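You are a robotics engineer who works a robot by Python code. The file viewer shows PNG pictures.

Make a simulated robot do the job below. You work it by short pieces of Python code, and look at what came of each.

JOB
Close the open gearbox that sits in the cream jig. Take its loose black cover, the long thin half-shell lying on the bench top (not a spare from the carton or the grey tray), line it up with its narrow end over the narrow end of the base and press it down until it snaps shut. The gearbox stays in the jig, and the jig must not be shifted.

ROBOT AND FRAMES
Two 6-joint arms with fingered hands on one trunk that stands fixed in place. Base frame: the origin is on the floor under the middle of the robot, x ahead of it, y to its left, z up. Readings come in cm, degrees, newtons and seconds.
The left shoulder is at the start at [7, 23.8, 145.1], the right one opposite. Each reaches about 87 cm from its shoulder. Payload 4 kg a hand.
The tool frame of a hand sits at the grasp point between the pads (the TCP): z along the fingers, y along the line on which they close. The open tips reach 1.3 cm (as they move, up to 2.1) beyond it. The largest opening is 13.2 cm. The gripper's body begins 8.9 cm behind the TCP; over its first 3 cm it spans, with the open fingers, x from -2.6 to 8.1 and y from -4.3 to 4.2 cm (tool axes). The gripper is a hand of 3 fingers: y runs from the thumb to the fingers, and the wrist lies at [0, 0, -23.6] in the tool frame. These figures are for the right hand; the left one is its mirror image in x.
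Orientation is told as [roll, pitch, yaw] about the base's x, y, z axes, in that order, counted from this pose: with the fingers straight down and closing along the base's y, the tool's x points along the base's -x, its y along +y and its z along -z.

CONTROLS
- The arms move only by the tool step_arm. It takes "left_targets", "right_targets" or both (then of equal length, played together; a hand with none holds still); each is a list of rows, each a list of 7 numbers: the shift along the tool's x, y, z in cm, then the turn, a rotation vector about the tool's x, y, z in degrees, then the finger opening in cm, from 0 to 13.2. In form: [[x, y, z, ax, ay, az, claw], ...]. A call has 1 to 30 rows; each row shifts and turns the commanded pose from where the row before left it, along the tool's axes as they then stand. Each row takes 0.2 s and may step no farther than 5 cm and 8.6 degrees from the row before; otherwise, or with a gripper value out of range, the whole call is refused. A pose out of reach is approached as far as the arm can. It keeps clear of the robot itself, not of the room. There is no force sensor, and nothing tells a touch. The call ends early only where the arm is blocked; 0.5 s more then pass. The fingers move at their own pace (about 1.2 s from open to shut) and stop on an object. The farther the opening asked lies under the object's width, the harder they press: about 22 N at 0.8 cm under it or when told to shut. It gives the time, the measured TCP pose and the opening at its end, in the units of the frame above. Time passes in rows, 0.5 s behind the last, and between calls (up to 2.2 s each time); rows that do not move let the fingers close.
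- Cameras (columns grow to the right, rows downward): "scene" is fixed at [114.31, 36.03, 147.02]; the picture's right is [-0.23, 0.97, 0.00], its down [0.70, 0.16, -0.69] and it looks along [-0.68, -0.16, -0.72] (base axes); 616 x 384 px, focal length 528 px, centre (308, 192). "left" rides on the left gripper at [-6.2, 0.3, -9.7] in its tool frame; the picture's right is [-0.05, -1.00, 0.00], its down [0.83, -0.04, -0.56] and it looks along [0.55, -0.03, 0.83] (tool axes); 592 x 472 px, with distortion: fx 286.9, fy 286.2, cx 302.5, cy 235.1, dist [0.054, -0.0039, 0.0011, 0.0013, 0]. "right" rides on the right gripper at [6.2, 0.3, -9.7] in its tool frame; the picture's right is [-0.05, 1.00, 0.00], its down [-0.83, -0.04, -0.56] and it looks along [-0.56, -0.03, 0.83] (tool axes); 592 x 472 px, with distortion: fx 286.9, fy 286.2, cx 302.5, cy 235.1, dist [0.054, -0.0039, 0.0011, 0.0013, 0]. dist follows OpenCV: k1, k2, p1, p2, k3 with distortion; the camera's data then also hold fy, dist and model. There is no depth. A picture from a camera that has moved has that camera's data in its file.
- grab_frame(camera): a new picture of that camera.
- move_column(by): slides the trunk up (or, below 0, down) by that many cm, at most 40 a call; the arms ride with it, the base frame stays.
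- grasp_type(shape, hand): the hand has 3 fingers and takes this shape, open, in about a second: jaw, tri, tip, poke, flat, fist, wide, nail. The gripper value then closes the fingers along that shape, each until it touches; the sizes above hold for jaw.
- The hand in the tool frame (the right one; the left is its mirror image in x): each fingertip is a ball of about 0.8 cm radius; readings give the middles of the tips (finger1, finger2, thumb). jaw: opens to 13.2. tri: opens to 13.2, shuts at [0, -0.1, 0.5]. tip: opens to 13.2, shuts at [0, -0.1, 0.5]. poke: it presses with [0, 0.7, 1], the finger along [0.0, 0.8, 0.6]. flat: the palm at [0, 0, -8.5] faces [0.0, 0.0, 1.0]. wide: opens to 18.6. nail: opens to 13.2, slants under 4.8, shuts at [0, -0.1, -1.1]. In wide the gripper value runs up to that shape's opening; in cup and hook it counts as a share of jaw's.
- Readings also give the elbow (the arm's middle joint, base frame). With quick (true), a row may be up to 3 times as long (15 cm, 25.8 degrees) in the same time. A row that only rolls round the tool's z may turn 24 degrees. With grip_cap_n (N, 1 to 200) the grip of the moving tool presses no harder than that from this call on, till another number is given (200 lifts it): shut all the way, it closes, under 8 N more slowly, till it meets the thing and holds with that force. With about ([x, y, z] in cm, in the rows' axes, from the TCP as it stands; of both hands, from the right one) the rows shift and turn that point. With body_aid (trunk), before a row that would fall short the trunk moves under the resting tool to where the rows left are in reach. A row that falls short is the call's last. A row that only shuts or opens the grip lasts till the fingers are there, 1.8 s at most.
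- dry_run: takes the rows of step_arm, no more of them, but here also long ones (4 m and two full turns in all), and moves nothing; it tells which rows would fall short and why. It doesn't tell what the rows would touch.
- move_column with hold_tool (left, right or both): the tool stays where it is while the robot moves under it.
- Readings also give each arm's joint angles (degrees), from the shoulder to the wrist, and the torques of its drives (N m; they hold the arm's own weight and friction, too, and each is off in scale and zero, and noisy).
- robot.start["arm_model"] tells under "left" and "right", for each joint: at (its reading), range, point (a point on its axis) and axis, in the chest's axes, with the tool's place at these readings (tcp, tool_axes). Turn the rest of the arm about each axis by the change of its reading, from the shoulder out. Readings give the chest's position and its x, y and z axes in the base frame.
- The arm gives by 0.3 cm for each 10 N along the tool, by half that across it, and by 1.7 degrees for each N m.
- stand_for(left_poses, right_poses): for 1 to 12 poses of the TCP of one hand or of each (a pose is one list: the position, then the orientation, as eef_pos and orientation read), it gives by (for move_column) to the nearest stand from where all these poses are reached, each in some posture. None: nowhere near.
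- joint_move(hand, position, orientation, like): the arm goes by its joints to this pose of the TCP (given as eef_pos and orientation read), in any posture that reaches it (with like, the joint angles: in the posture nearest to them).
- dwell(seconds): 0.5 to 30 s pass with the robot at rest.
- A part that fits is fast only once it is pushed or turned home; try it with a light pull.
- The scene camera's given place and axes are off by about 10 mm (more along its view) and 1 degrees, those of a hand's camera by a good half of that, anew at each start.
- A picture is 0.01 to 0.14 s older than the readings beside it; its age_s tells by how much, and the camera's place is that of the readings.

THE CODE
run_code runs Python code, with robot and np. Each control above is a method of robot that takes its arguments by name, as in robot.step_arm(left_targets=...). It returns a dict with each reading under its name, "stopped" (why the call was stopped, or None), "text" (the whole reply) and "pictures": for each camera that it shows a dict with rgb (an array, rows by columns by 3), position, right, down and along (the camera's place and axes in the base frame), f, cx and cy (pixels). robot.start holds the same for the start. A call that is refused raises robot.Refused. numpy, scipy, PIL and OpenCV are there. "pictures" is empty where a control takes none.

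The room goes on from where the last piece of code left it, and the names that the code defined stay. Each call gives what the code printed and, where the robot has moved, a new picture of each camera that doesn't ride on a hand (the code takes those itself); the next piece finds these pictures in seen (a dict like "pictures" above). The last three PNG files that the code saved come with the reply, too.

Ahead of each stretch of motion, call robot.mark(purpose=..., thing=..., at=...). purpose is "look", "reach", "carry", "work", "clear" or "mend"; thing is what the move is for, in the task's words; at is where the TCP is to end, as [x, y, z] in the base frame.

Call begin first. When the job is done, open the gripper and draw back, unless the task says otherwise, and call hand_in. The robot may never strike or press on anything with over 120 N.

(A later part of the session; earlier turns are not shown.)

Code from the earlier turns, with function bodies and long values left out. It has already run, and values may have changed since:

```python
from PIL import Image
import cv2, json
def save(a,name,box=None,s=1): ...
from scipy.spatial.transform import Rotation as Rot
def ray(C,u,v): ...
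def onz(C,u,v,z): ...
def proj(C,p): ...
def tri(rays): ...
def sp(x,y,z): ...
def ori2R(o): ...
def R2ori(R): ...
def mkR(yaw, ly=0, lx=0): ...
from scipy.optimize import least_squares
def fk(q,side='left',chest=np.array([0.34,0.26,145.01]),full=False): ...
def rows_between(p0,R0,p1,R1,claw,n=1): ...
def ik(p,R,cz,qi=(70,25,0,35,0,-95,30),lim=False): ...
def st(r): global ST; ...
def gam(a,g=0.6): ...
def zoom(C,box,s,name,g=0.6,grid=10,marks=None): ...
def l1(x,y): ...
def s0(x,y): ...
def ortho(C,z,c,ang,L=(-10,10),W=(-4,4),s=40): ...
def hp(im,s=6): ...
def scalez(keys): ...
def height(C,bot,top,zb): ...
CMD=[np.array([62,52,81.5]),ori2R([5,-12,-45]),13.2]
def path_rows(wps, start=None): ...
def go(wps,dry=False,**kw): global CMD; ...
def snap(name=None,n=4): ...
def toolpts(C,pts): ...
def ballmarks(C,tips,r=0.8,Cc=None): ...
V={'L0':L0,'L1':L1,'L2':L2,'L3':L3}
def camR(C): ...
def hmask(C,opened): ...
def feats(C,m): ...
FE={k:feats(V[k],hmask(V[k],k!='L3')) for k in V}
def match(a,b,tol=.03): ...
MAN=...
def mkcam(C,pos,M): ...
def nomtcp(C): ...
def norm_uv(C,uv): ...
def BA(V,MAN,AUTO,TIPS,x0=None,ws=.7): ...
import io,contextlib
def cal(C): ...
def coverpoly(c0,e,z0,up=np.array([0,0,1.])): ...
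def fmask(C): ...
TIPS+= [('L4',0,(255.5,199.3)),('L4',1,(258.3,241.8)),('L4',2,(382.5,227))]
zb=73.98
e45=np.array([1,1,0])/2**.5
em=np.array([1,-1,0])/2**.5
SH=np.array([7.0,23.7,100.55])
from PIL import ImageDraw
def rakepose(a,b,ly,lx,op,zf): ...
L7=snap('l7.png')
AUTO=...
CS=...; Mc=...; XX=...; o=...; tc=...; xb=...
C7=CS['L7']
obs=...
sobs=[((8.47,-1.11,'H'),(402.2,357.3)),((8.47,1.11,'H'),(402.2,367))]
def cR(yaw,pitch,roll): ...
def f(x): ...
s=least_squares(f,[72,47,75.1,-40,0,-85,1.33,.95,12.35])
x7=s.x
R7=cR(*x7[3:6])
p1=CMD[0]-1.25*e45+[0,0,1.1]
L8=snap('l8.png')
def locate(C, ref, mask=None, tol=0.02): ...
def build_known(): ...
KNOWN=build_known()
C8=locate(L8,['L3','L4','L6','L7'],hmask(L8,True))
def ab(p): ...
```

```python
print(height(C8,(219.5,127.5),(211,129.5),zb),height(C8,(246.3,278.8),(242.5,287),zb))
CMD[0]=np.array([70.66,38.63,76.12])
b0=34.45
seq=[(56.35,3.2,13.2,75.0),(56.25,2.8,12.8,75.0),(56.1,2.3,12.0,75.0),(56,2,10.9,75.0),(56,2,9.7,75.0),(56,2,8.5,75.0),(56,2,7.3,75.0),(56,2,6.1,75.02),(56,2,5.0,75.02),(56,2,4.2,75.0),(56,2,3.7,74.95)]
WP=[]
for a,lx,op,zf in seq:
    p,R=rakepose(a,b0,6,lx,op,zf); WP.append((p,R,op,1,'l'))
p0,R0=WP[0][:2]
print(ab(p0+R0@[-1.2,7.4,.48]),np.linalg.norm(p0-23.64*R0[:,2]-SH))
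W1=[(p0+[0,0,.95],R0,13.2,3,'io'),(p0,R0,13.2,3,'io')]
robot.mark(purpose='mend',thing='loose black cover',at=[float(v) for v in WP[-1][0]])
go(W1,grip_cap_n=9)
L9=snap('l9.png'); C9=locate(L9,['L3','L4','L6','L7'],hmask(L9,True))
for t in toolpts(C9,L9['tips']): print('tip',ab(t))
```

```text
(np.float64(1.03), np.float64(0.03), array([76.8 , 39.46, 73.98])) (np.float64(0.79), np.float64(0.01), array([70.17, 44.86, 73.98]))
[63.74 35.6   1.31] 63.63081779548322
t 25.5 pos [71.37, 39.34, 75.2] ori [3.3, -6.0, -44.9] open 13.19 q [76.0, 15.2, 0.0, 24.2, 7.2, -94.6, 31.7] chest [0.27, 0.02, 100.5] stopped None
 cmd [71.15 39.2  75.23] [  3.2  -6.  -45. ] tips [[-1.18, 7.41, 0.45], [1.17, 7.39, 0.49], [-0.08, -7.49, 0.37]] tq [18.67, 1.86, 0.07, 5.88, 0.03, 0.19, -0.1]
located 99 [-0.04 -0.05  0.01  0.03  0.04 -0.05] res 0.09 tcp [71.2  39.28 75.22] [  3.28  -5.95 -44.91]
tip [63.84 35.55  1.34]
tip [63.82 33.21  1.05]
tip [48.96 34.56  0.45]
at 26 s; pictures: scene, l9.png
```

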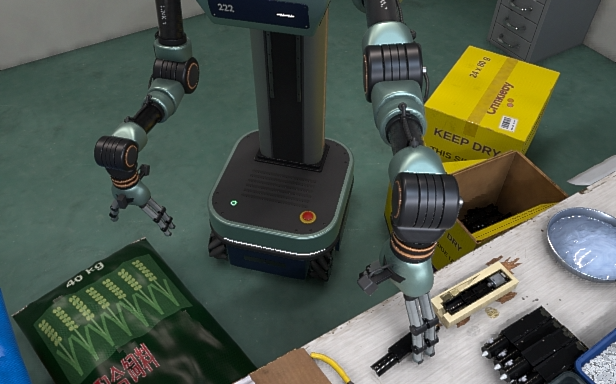

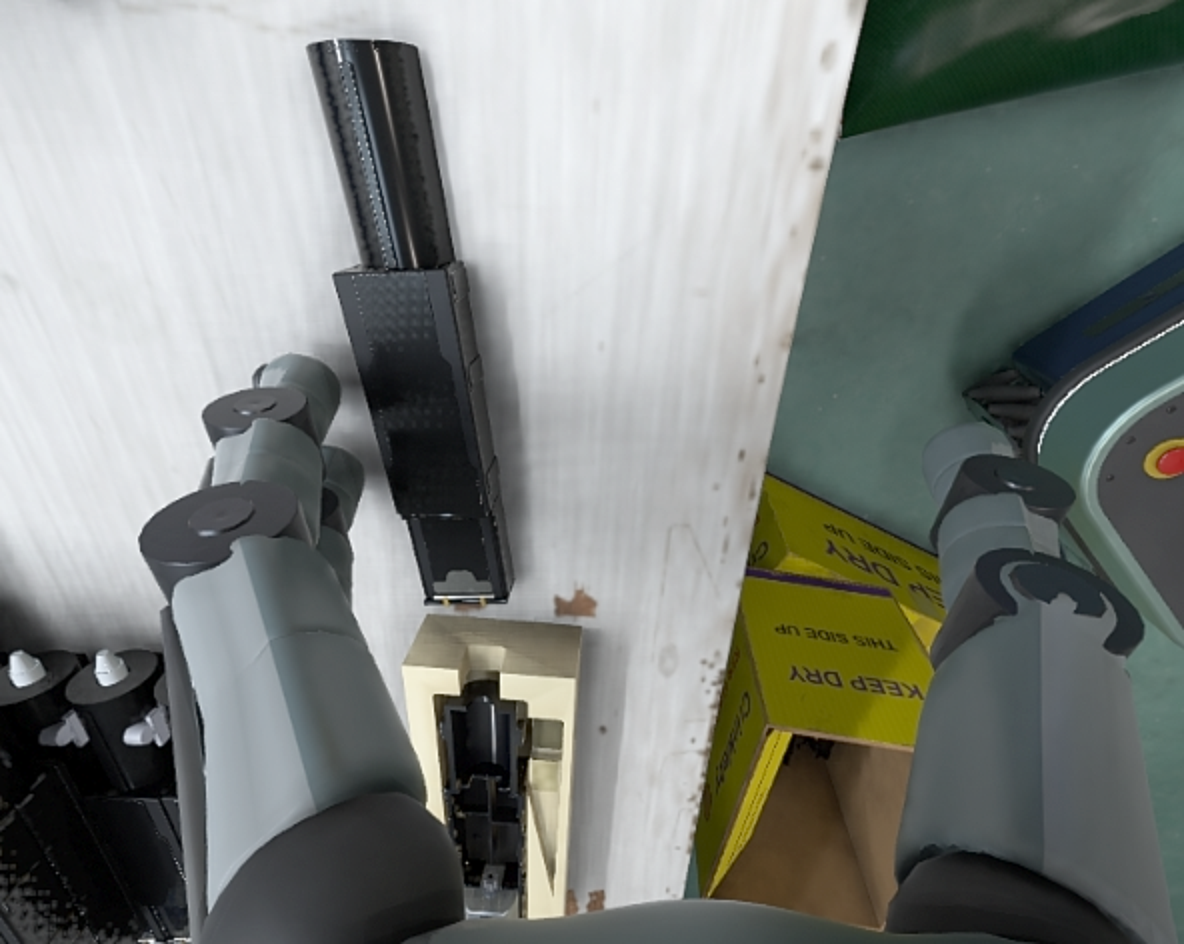

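```python
go(WP[1:])
L10=snap('l10.png'); C10=locate(L10,['L3','L4','L6','L7'],fmask(L10))
for t in toolpts(C10,L10['tips']): print('tip',ab(t))
zoom(L10,(230,60,420,340),4,'a.png',g=.5)
```

```text
t 31.8 pos [70.93, 39.12, 75.68] ori [2.0, -5.9, -44.7] open 3.74 q [76.4, 15.3, 0.0, 24.3, 7.6, -96.2, 31.7] chest [0.27, 0.02, 100.5] stopped None
 cmd [70.91 38.96 75.5 ] [  2.  -6. -45.] tips [[-1.22, 2.67, 0.61], [1.15, 2.68, 0.51], [0.04, -2.72, 0.37]] tq [18.24, 1.26, -0.02, 5.9, 0.09, 0.13, -0.06]
located 49 [-0.02  0.01 -0.04  0.01  0.02 -0.03] res 0.1 tcp [70.82 39.15 75.64] [  1.99  -5.85 -44.78]
tip [58.74 35.45  1.27]
tip [58.74 33.09  1.13]
tip [53.34 34.22  1.19]
at 32 s; pictures: scene, l10.png, a.png
```

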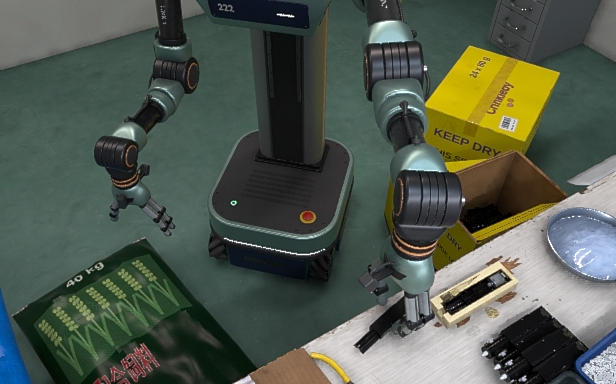

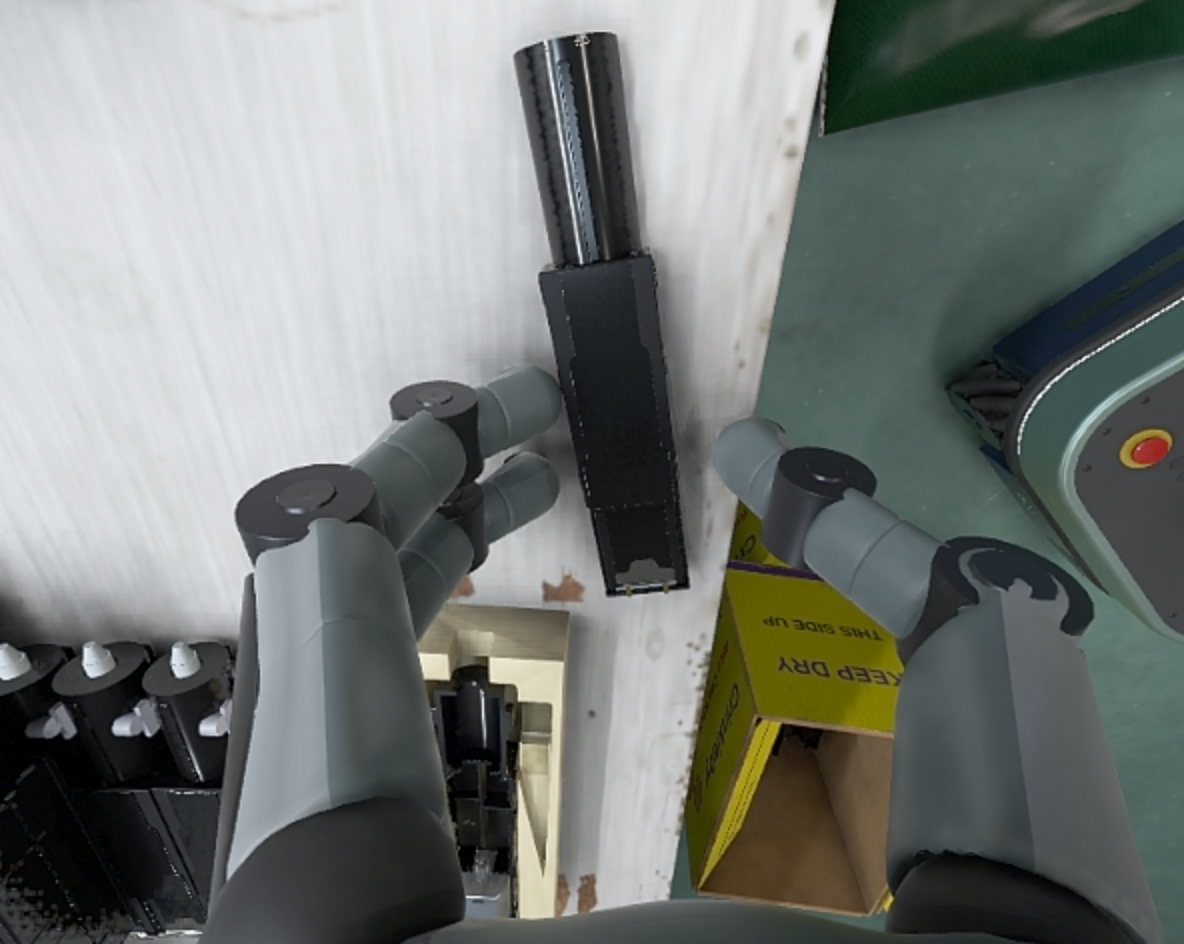

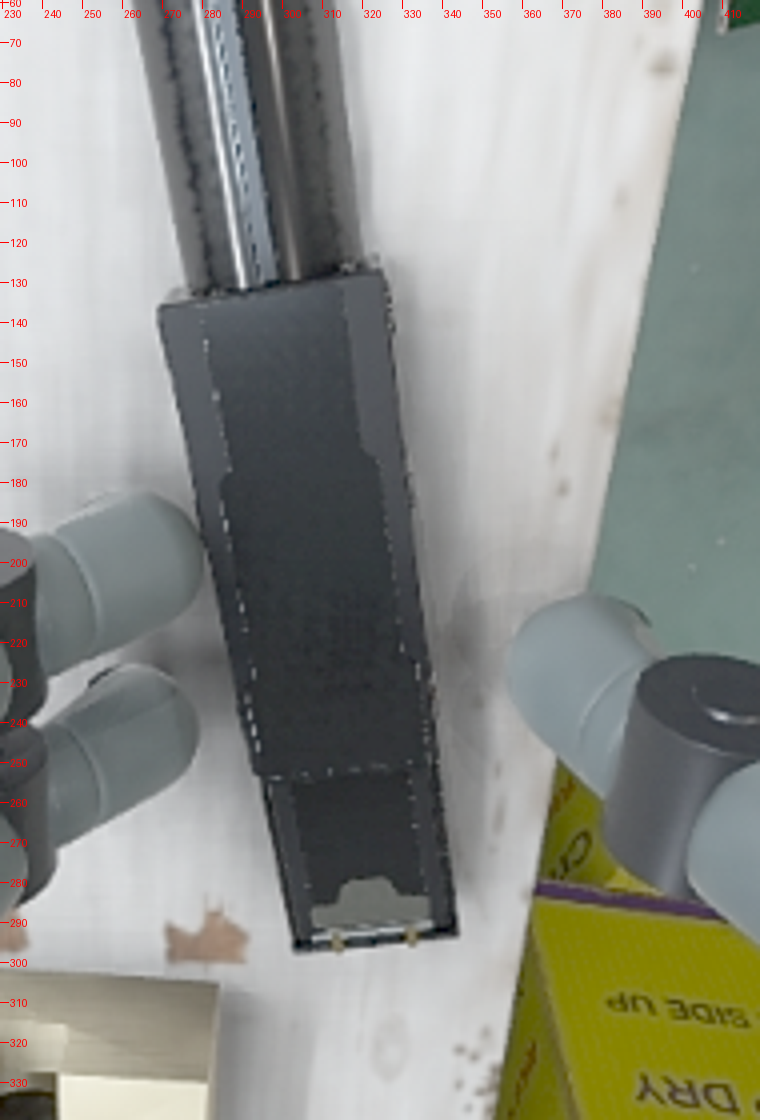

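```python
sL,sR=onz(C10,269.3,135.8,zb+1.33),onz(C10,324.5,128,zb+1.33); wL,wR=onz(C10,302.8,297.5,zb+.97),onz(C10,344,293,zb+.97)
cw=(wL+wR)/2; e=(sL+sR)/2-cw; e[2]=0; print(np.linalg.norm(e),np.linalg.norm(sL-sR),np.linalg.norm(wL-wR)); e/=np.linalg.norm(e); yawc=np.degrees(np.arctan2(e[1],e[0])); print(yawc,ab(cw),ab(cw+4.8*e))
Rg=mkR(yawc,6,2); g=cw+4.8*e; n_=np.array([-e[1],e[0],0]); g=g-0.35*n_
pg=g-Rg[:,2]*.45; pg[2]=zb+.93-(Rg@[1.2,2,.52])[2]
print(pg,np.linalg.norm(pg-23.64*Rg[:,2]-SH),[ab(pg+Rg@t) for t in ([-1.2,2.67,.5],[1.2,2.67,.52],[0,-2.72,.37])])
CMD[0]=C10['tcp'].copy()
go([(pg,Rg,3.7,3,'io')])
L11=snap(); C11=locate(L11,['L3','L4','L6','L7'],fmask(L11))
for t in toolpts(C11,L11['tips']): print('tip',ab(t))
zoom(L11,(230,60,420,340),4,'a.png',g=.5)
```

```text
8.579436671164627 2.1860229195714513 2.2448709087365297
-32.97829307671947 [55.49 29.89  0.97] [56.49 34.58  0.97]
[71.16 38.91 75.48] 63.66433701692619 [array([59.  , 35.26,  1.22]), array([58.51, 32.93,  0.95]), array([53.48, 35.22,  1.04])]
t 32.8 pos [71.26, 38.85, 75.46] ori [2.0, -6.0, -33.1] open 3.83 q [76.7, 14.6, 0.0, 23.6, 6.4, -95.0, 43.9] chest [0.26, 0.01, 100.5] stopped None
 cmd [71.16 38.91 75.48] [  2.    -6.   -32.98] tips [[-1.3, 2.73, 0.47], [1.15, 2.68, 0.51], [0.0, -2.84, 0.41]] tq [18.33, 0.97, 0.01, 5.57, -0.04, 0.25, -0.06]
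located 39 [-0.01  0.13  0.01  0.    0.   -0.21] res 0.07 tcp [71.22 38.92 75.47] [  1.98  -5.95 -33.31]
tip [59.13 35.39  1.25]
tip [58.59 33.02  0.95]
tip [53.42 35.27  0.98]
at 33 s; pictures: scene, a.png
```

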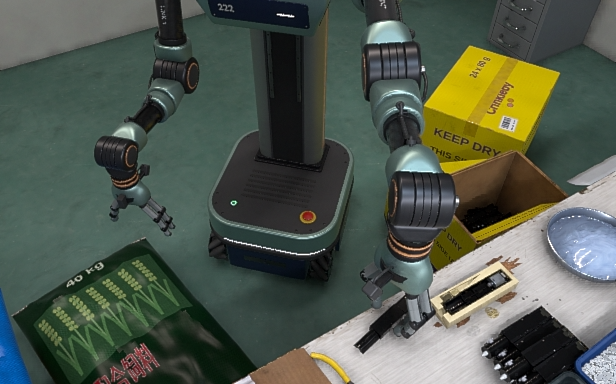

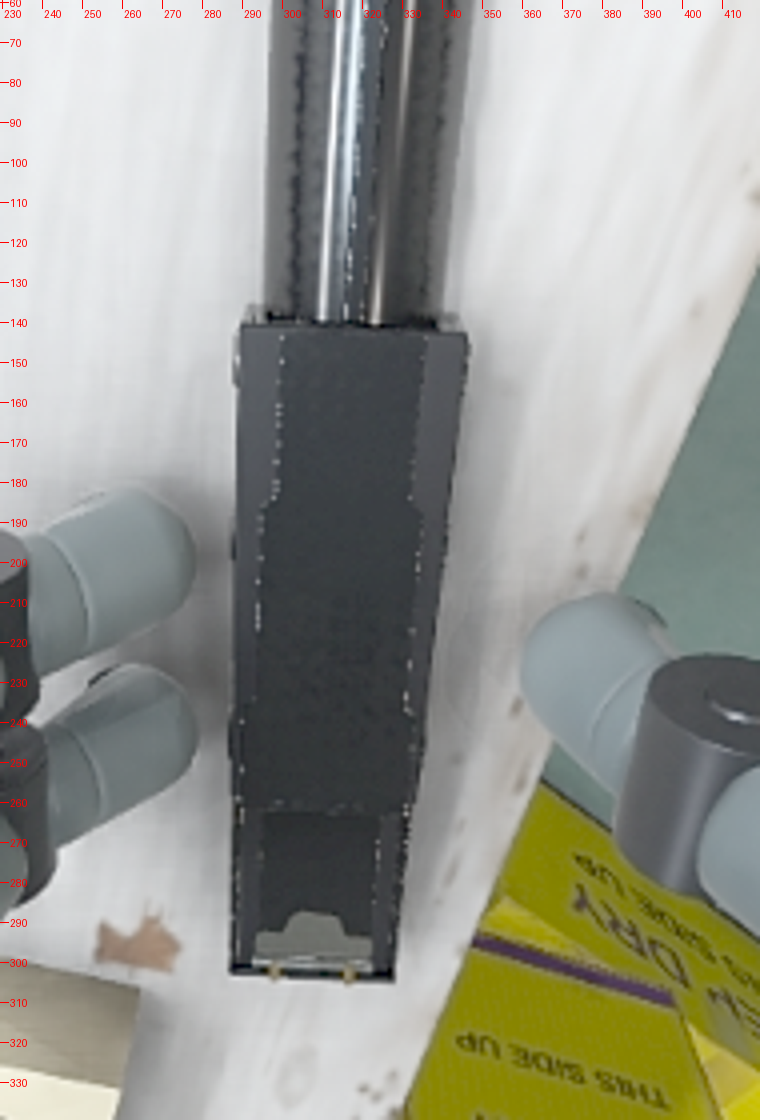

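```python
pg2=pg-[0,0,.12]
go([(pg2,Rg,3.0,1,'l'),(pg2,Rg,0.0,1,'l')],grip_cap_n=9)
L12=snap(); C12=locate(L12,['L3','L4','L6','L7'],fmask(L12))
for t in toolpts(C12,L12['tips']): print('tip',ab(t))
zoom(L12,(230,60,420,340),4,'a.png',g=.5)
```

```text
t 33.7 pos [71.38, 38.86, 75.39] ori [2.0, -5.9, -33.2] open 3.04 q [77.3, 14.5, 0.0, 22.1, 6.2, -94.1, 43.6] chest [0.28, 0.02, 100.49] stopped None
 cmd [71.16 38.91 75.36] [  2.    -6.   -32.98] tips [[-1.17, 1.86, 0.38], [1.19, 1.86, 0.26], [0.01, -1.82, 0.14]] tq [17.79, 0.73, 0.14, 6.23, 0.05, 0.1, -0.04]
located 38 [-0.04  0.06 -0.09  0.03  0.02  0.  ] res 0.12 tcp [71.29 38.9  75.31] [  1.96  -5.92 -33.14]
tip [58.29 35.5   1.14]
tip [57.8  33.19  1.02]
tip [54.44 35.09  1.13]
at 34 s; pictures: scene, a.png
```

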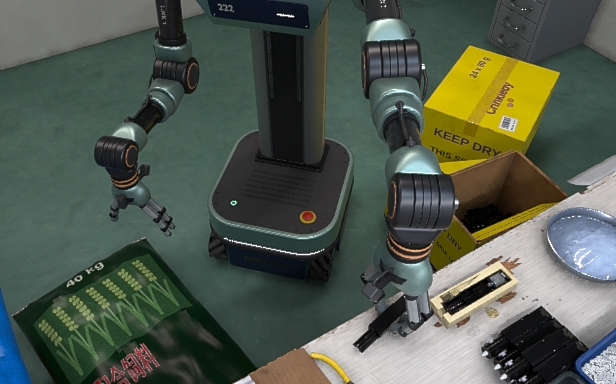

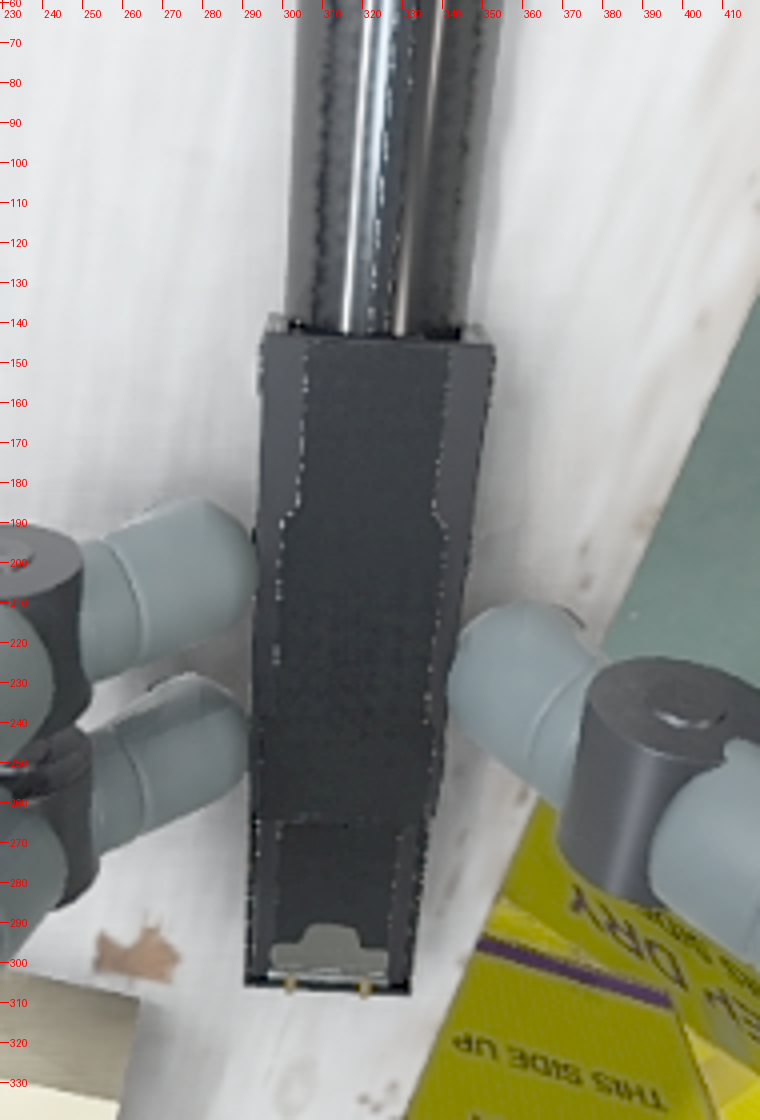

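```python
robot.mark(purpose='carry',thing='loose black cover',at=[63.3,52.5,77.5])
go([(pg2+[-.1,.1,1.3],Rg,0.0,4,'io')])
L13=snap(); C13=locate(L13,['L3','L4','L6','L7'],fmask(L13))
for t in toolpts(C13,L13['tips']): print('tip',ab(t))
zoom(L13,(230,0,420,340),4,'a.png',g=.5); zoom(L12,(230,0,420,340),4,'b.png',g=.5)
```

```text
t 34.9 pos [71.34, 38.8, 76.71] ori [2.0, -6.0, -33.2] open 2.26 q [77.3, 14.6, 0.0, 24.5, 6.2, -96.4, 43.8] chest [0.27, 0.01, 100.5] stopped None
 cmd [71.06 39.01 76.66] [  2.    -6.   -32.98] tips [[-1.18, 1.82, 0.44], [1.17, 1.83, 0.51], [-0.1, -1.84, 0.38]] tq [18.6, 1.67, 0.09, 5.61, 0.04, 0.1, -0.08]
located 31 [-0.04  0.04 -0.12  0.    0.02  0.02] res 0.08 tcp [71.22 38.88 76.54] [  1.96  -5.96 -33.18]
tip [58.18 35.49  2.31]
tip [57.72 33.2   2.  ]
tip [54.38 35.19  2.13]
at 35 s; pictures: scene, a.png, b.png
```

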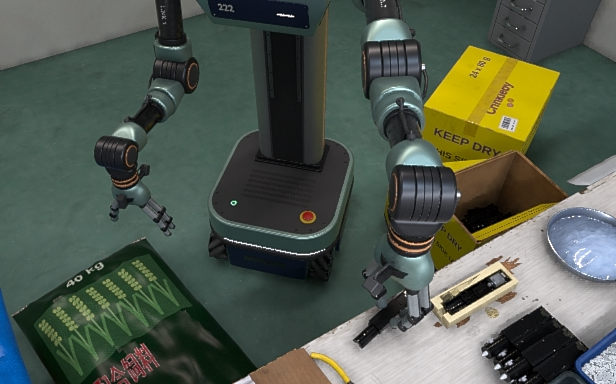

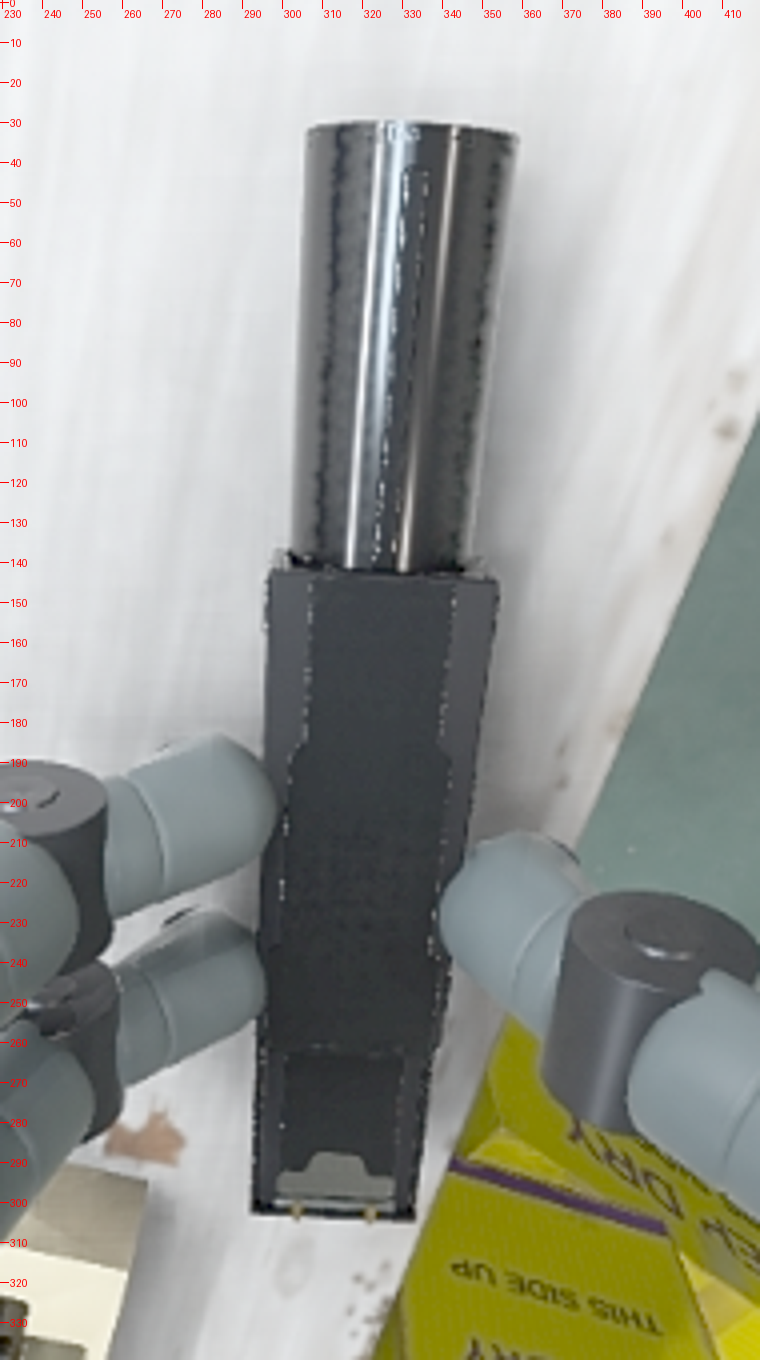

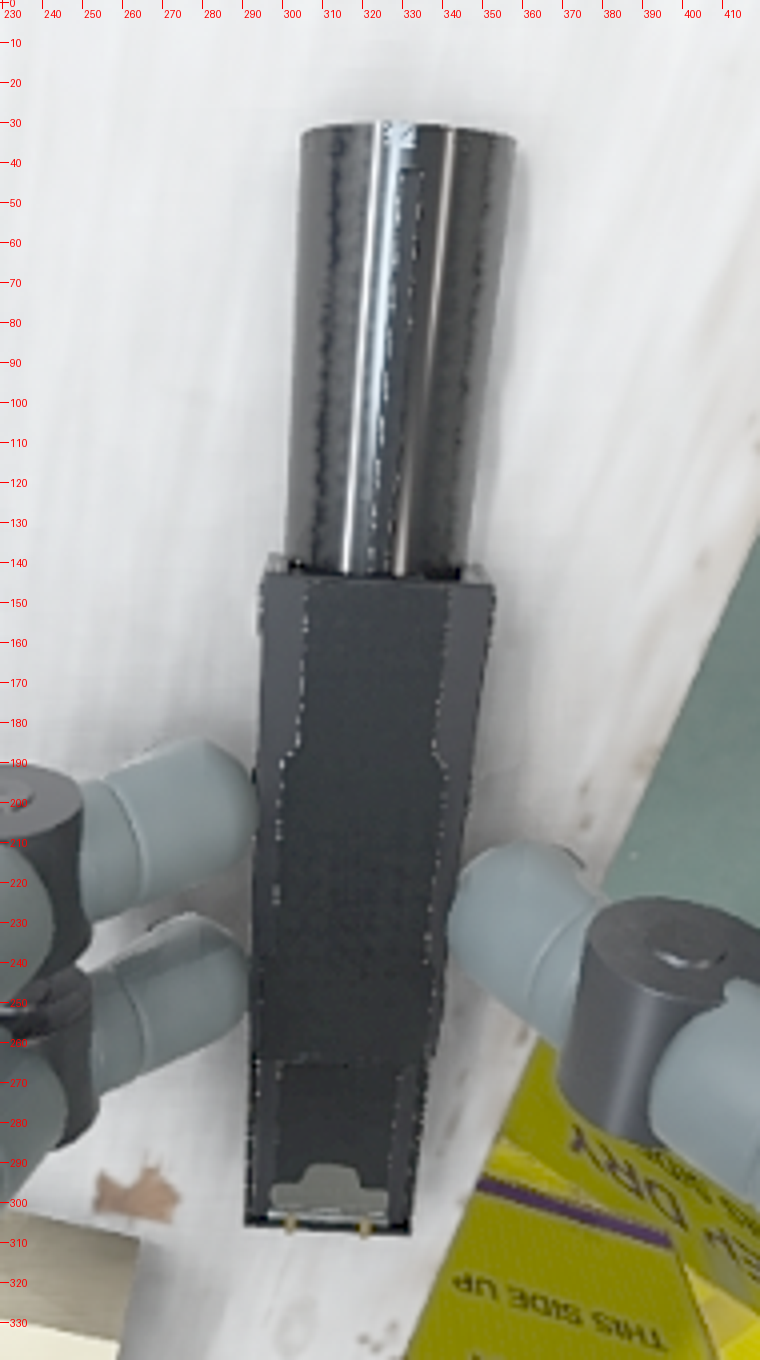

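```python
L13b=snap(); print(np.abs(L13b['rgb'].astype(int)-L13['rgb'])[20:320,280:370].mean())
def orthoS(C,z,a=(57,63),b=(13,29),s=80,g=.45):
    c=SH+0; A,B=np.meshgrid(np.arange(a[1],a[0],-1/s),np.arange(b[0],b[1],1/s),indexing='ij')
    Pn=SH*[1,1,0]+A[...,None]*e45+B[...,None]*em+[0,0,z]
    uv=proj(C,Pn.reshape(-1,3)).reshape(*A.shape,2).astype(np.float32)
    I=Image.fromarray(gam(cv2.remap(C['rgb'],uv[...,0],uv[...,1],cv2.INTER_CUBIC),g)); d=ImageDraw.Draw(I)
    for k in np.arange(np.ceil(a[0]),a[1],.5): y=(a[1]-k)*s; d.line([0,y,10,y],fill=(255,0,0)); d.text((12,y-5),str(k),fill=(255,0,0))
    for k in np.arange(np.ceil(b[0]),b[1],1): x=(k-b[0])*s; d.line([x,0,x,10],fill=(255,0,0)); d.text((x+2,10),str(k),fill=(255,0,0))
    return np.array(I)
ims=[orthoS(C,76.0,(58.5,62.5),s=90) for C in (CS['L2'],CS['L3'],CS['L6'])]
save(np.vstack(ims),'a.png')
ims=[orthoS(C,76.0,(58.5,62.5),s=90) for C in (CS['L4'],CS['L7'],C8)]
save(np.vstack(ims),'b.png')
zoom(L8,(180,290,300,470),7,'c.png',g=.45)
```

```text
0.7346543209876544
at 35 s; pictures: a.png, b.png, c.png
```

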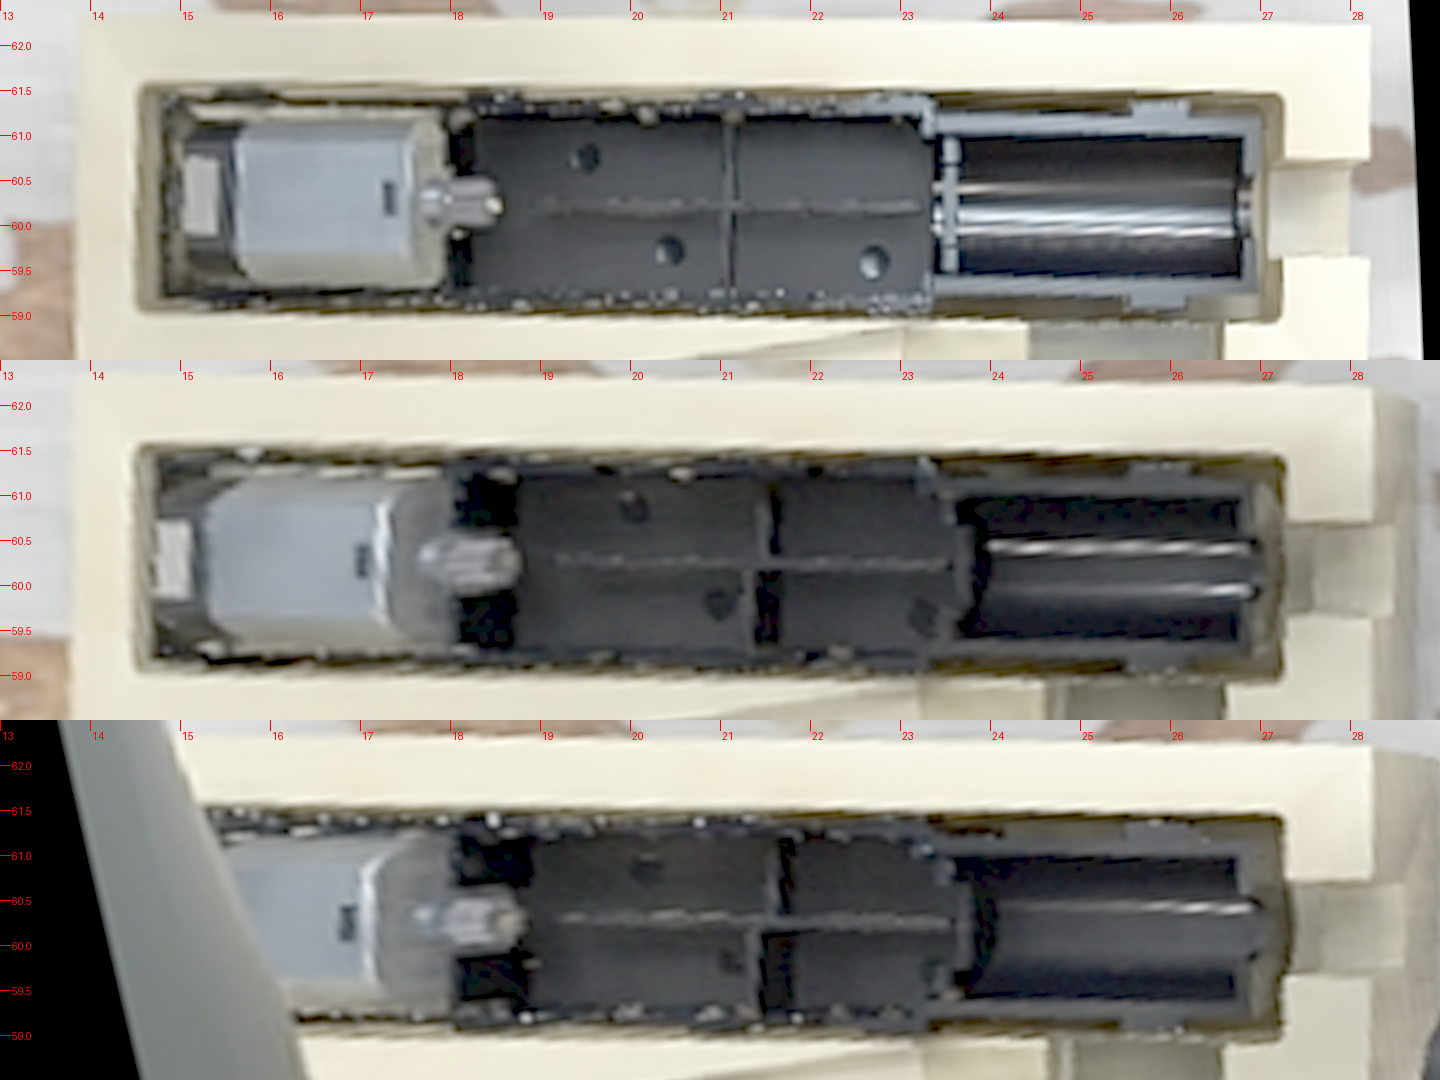

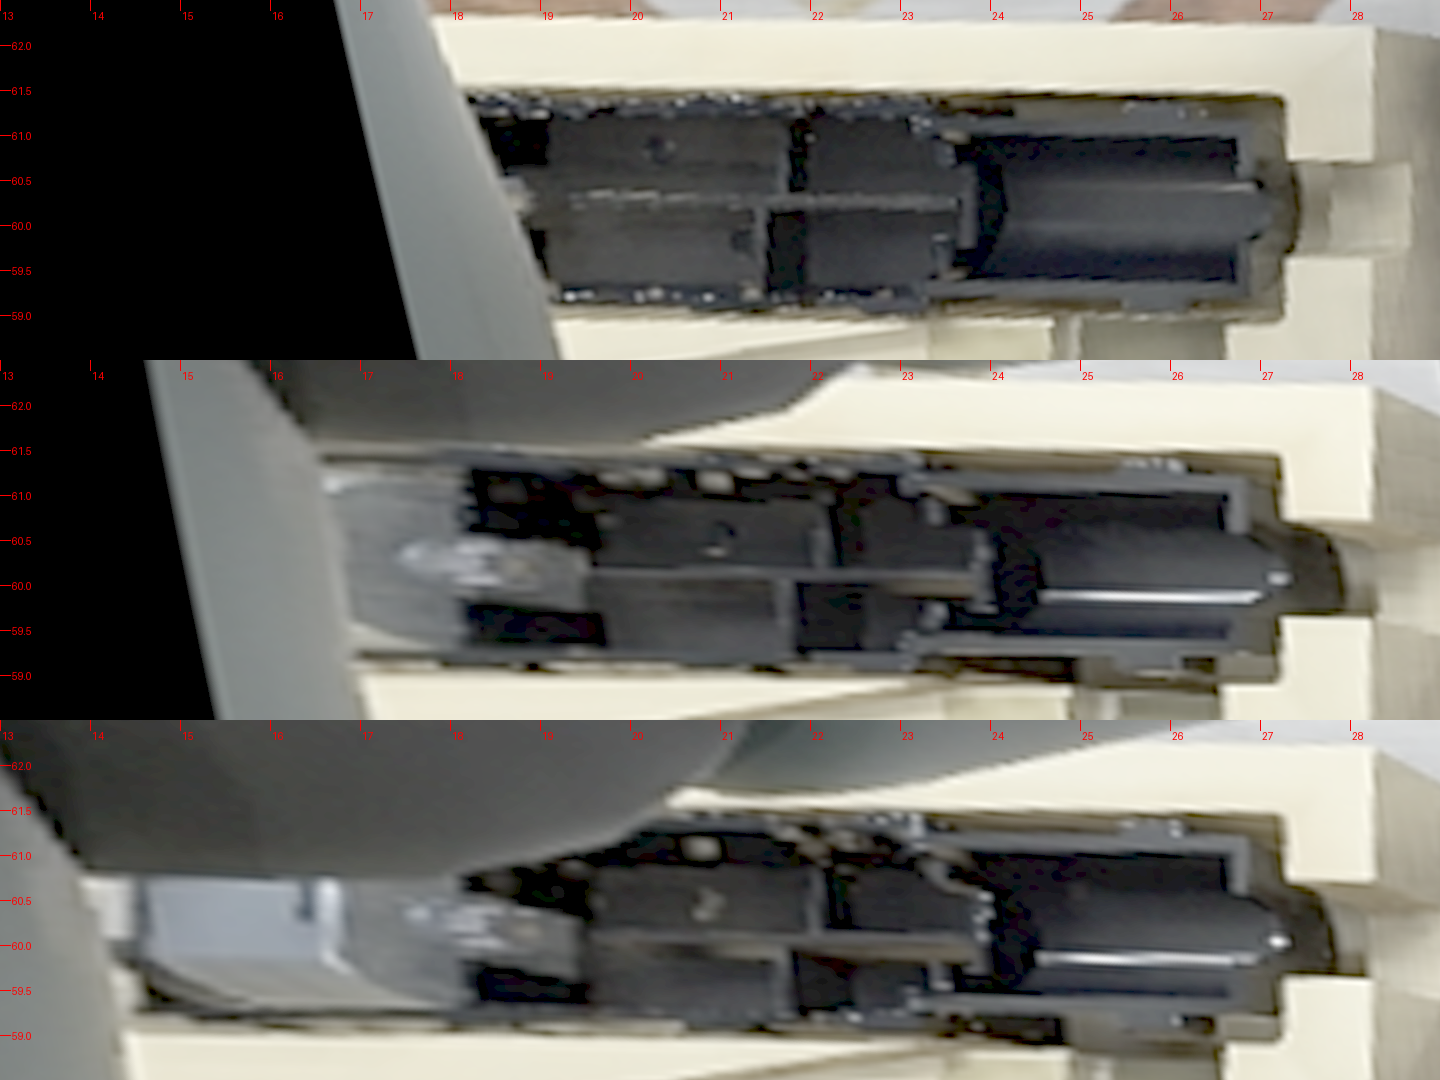

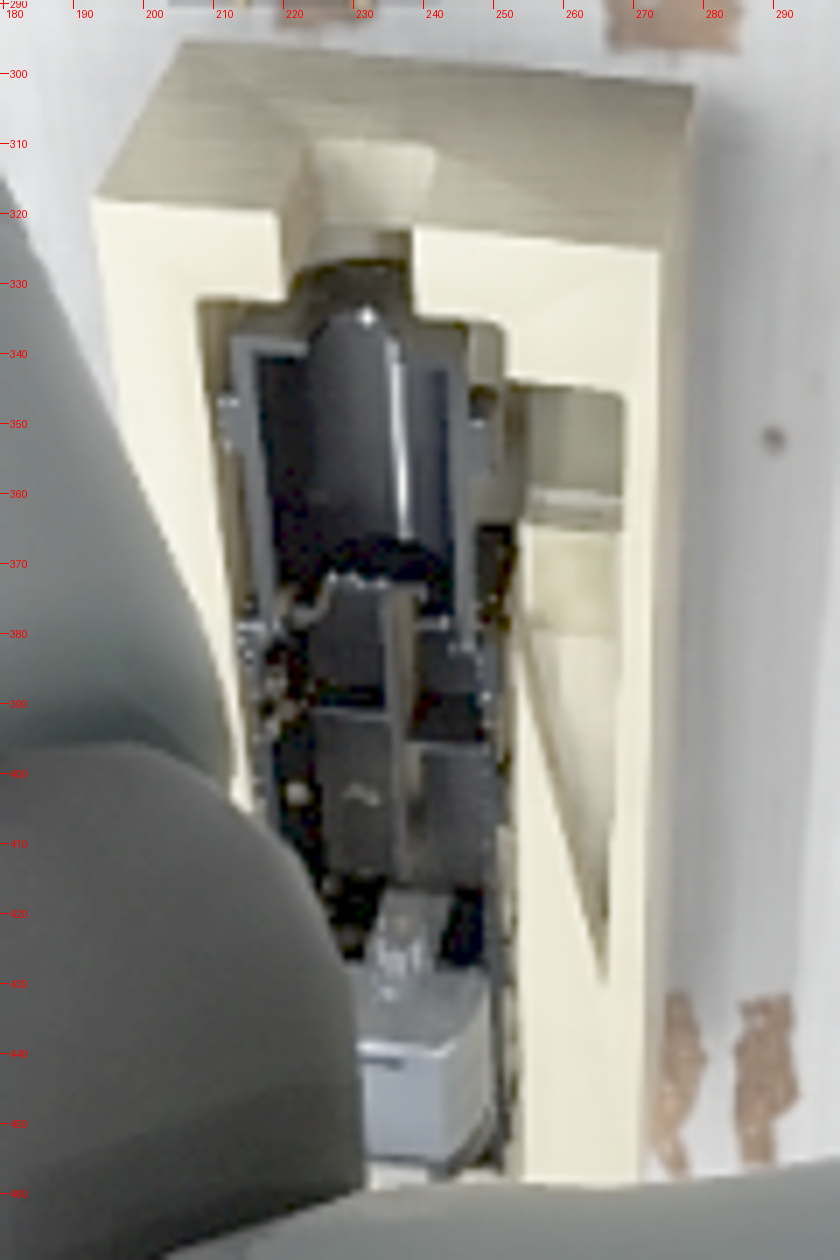

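```python
def strip(C,name):
    a=[]
    for box in [(295,20,370,50),(285,128,360,158),(275,285,350,315)]:
        zoom(C,box,14,'tmp.png',g=.5,grid=5); a.append(np.array(Image.open('tmp.png')))
    import os; os.remove('tmp.png'); save(np.vstack(a),name)
strip(L12,'a.png'); strip(L13,'b.png')
```

```text
at 35 s; pictures: a.png, b.png
```

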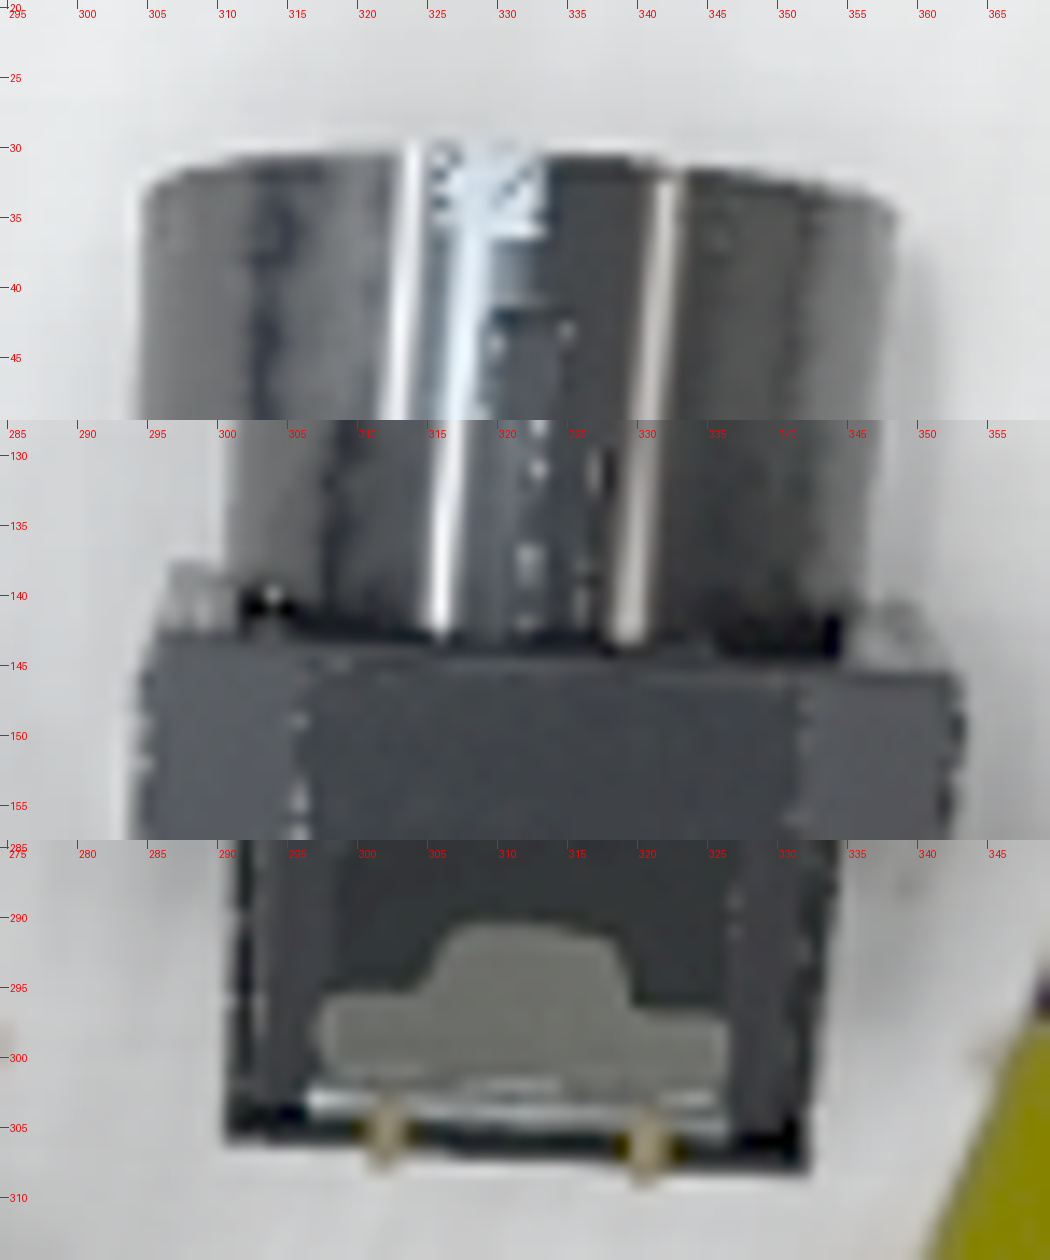

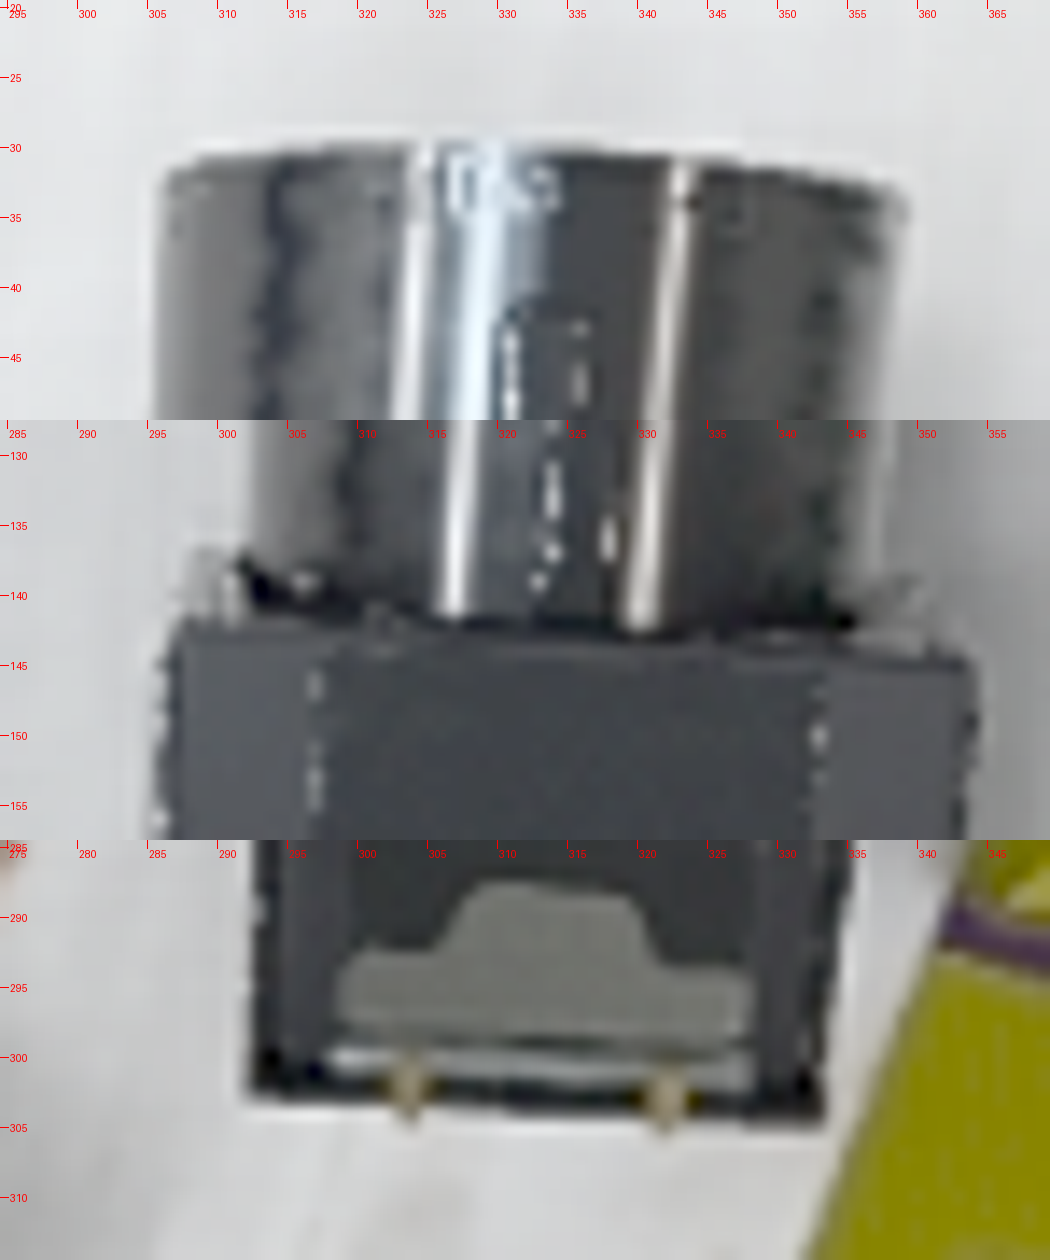

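```python
f12={'nL':((304.7,33.3),.15),'nR':((358.5,34.7),.15),'nT':((331,30.3),.95),'sL':((295.6,142.7),1.33),'sR':((352.8,145.8),1.33),'sLb':((296.8,137.6),.1),'sRb':((349.6,140.6),.1),'wL':((290.5,306.2),.97),'wR':((332.3,308.4),.97),'pl':((312.2,290.4),1.0),'p1':((302,305.3),1.05),'p2':((320.7,306.3),1.05)}
f13={'nL':(306,32.7),'nR':(359.3,34.3),'nT':(332,30.1),'sL':(297,141.6),'sR':(353.7,144.6),'sLb':(298,136.5),'sRb':(350.2,139),'wL':(292,303.4),'wR':(333.3,305.2),'pl':(313.7,287.6),'p1':(303.7,302.1),'p2':(322,303)}
Wp={k:onz(C12,*uv,zb+h) for k,(uv,h) in f12.items()}
cw=(Wp['wL']+Wp['wR'])/2; cs_=(Wp['sL']+Wp['sR'])/2; cn=(Wp['nL']+Wp['nR'])/2
e=cn-cw; e[2]=0; e/=np.linalg.norm(e); Rc=np.array([e,[-e[1],e[0],0],[0,0,1]]).T; oc=cw*[1,1,0]+[0,0,zb]
MOD={k:Rc.T@(p-oc) for k,p in Wp.items()}
for k,v in MOD.items(): print(k,v)
def pnp(C,ft,o0,R0,rollsd=1.5):
    ks=list(ft); P_=np.array([MOD[k] for k in ks]); U=np.array([ft[k] for k in ks])
    def g(x): return o0+x[:3],R0@Rot.from_rotvec(np.radians(x[3:])).as_matrix()
    def f(x):
        o,R=g(x); return np.r_[(proj(C,o+P_@R.T)-U).ravel()/.3,x[3]/rollsd]
    s=least_squares(f,np.zeros(6)); o,R=g(s.x); sd=np.sqrt(np.diag(np.linalg.inv(s.jac.T@s.jac)))
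    print('pnp res',np.abs(s.fun*.3).max().round(2),'ypr',Rot.from_matrix(R).as_euler('ZYX',degrees=True),'sd',sd)
    for s_ in (0,8.5,12.15): print('  s',s_,ab(o+R@[s_,0,0]))
    return o,R
o13,R13=pnp(C13,f13,oc+[0,0,1],Rc)
oh=C13['R'].T@(o13-C13['tcp']); Rh=C13['R'].T@R13
print('tips in cover frame',(np.array(L13['tips'])-oh)@Rh)
def AB(a,b,z): return SH*[1,1,0]+a*e45+b*em+[0,0,z]
bw,bn=AB(60.33,14.85,76.12),AB(60.2,27.0,76.12); eb=(bn-bw)/np.linalg.norm(bn-bw); Rb=np.array([eb,[-eb[1],eb[0],0],[0,0,1]]).T
ob=AB(60.24,23.37,76.12)-eb*(MOD['sL'][0]+MOD['sR'][0])/2
Rp=Rb@Rh.T; pp=ob-Rp@oh; print('place',pp,R2ori(Rp),ab(ob))
print(ik(pp+[0,0,1.3],Rp,100.5))
```

```text
nL [12.21  0.96  0.15]
nR [12.24 -0.96  0.15]
nT [12.23  0.07  0.95]
sL [8.66 1.12 1.33]
sR [ 8.65 -1.1   1.33]
sLb [8.64 1.13 0.1 ]
sRb [ 8.62 -1.12  0.1 ]
wL [-0.    1.13  0.97]
wR [ 0.   -1.13  0.97]
pl [1.18 0.02 1.  ]
p1 [0.17 0.51 1.05]
p2 [ 0.18 -0.49  1.05]
pnp res 0.21 ypr [-32.73  -0.55   0.31] sd [0.01 0.01 0.01 0.38 0.14 0.05]
  s 0 [55.13 29.9   1.  ]
  s 8.5 [56.94 38.21  1.08]
  s 12.15 [57.71 41.77  1.11]
tips in cover frame [[ 6.12  1.8   1.24]
 [ 3.79  1.83  0.95]
 [ 5.02 -1.85  1.1 ]]
place [63.48 52.44 77.64] [  1.65  -5.41 -46.04] [60.33 14.72  2.14]
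(array([  69.69,   30.55,    0.  ,   38.97,   15.72, -107.67,   20.61]), 1.3638765046766837e-13)
at 35 s; pictures: none, as the robot has not moved
```

```python
pp=pp+.03*em
CMD[0]=C13['tcp'].copy(); CMD[1]=C13['R'].copy()
from scipy.interpolate import CubicSpline
pA=CMD[0]; key=np.array([pA,pA+[-.35,.5,1.6],pA+[-1.9,3.0,2.6],(pA+pp)/2*[1,1,0]+[-.8,1.3,79.3],pp+[.35,-.6,1.3],pp+[0,0,.65]])
tt=[0,3,5,7.3,10.5,13]; sp_=CubicSpline(tt,key,bc_type='clamped'); rv=Rot.from_matrix(CMD[1].T@Rp).as_rotvec()
W=[]
for i in range(1,14):
    u=np.clip((i-2)/9,0,1); u=.5-.5*np.cos(np.pi*u); R=CMD[1]@Rot.from_rotvec(rv*u).as_matrix(); W.append((sp_(i),R,0.0,1,'l'))
    print(ab(sp_(i)+R@oh),ab(sp_(i)+R@(oh+Rh@[12.2,0,0])))
go(W,dry=True)
```

```text
[55.12 29.92  1.26] [57.72 41.84  1.38]
[55.14 29.81  1.88] [57.73 41.73  1.99]
[55.27 29.29  2.6 ] [57.78 41.23  2.71]
[55.6  28.16  3.21] [57.88 40.14  3.31]
[56.18 26.38  3.61] [58.1  38.43  3.7 ]
[57.01 24.05  3.77] [58.49 36.16  3.84]
[57.96 21.53  3.79] [58.96 33.69  3.84]
[58.82 19.21  3.77] [59.38 31.4   3.8 ]
[59.51 17.3   3.71] [59.7  29.5   3.72]
[59.99 15.9   3.56] [59.94 28.1   3.57]
[60.24 15.09  3.28] [60.11 27.29  3.28]
[60.32 14.79  2.95] [60.19 26.99  2.95]
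[60.33 14.75  2.79] [60.2  26.95  2.79]
every row is in reach
left fingertips at the last pose, as now bent (base frame): [[65.6, 52.8, 78.1], [63.9, 54.5, 77.8], [62.1, 51.1, 78.0]]
at 35 s; pictures: scene
```

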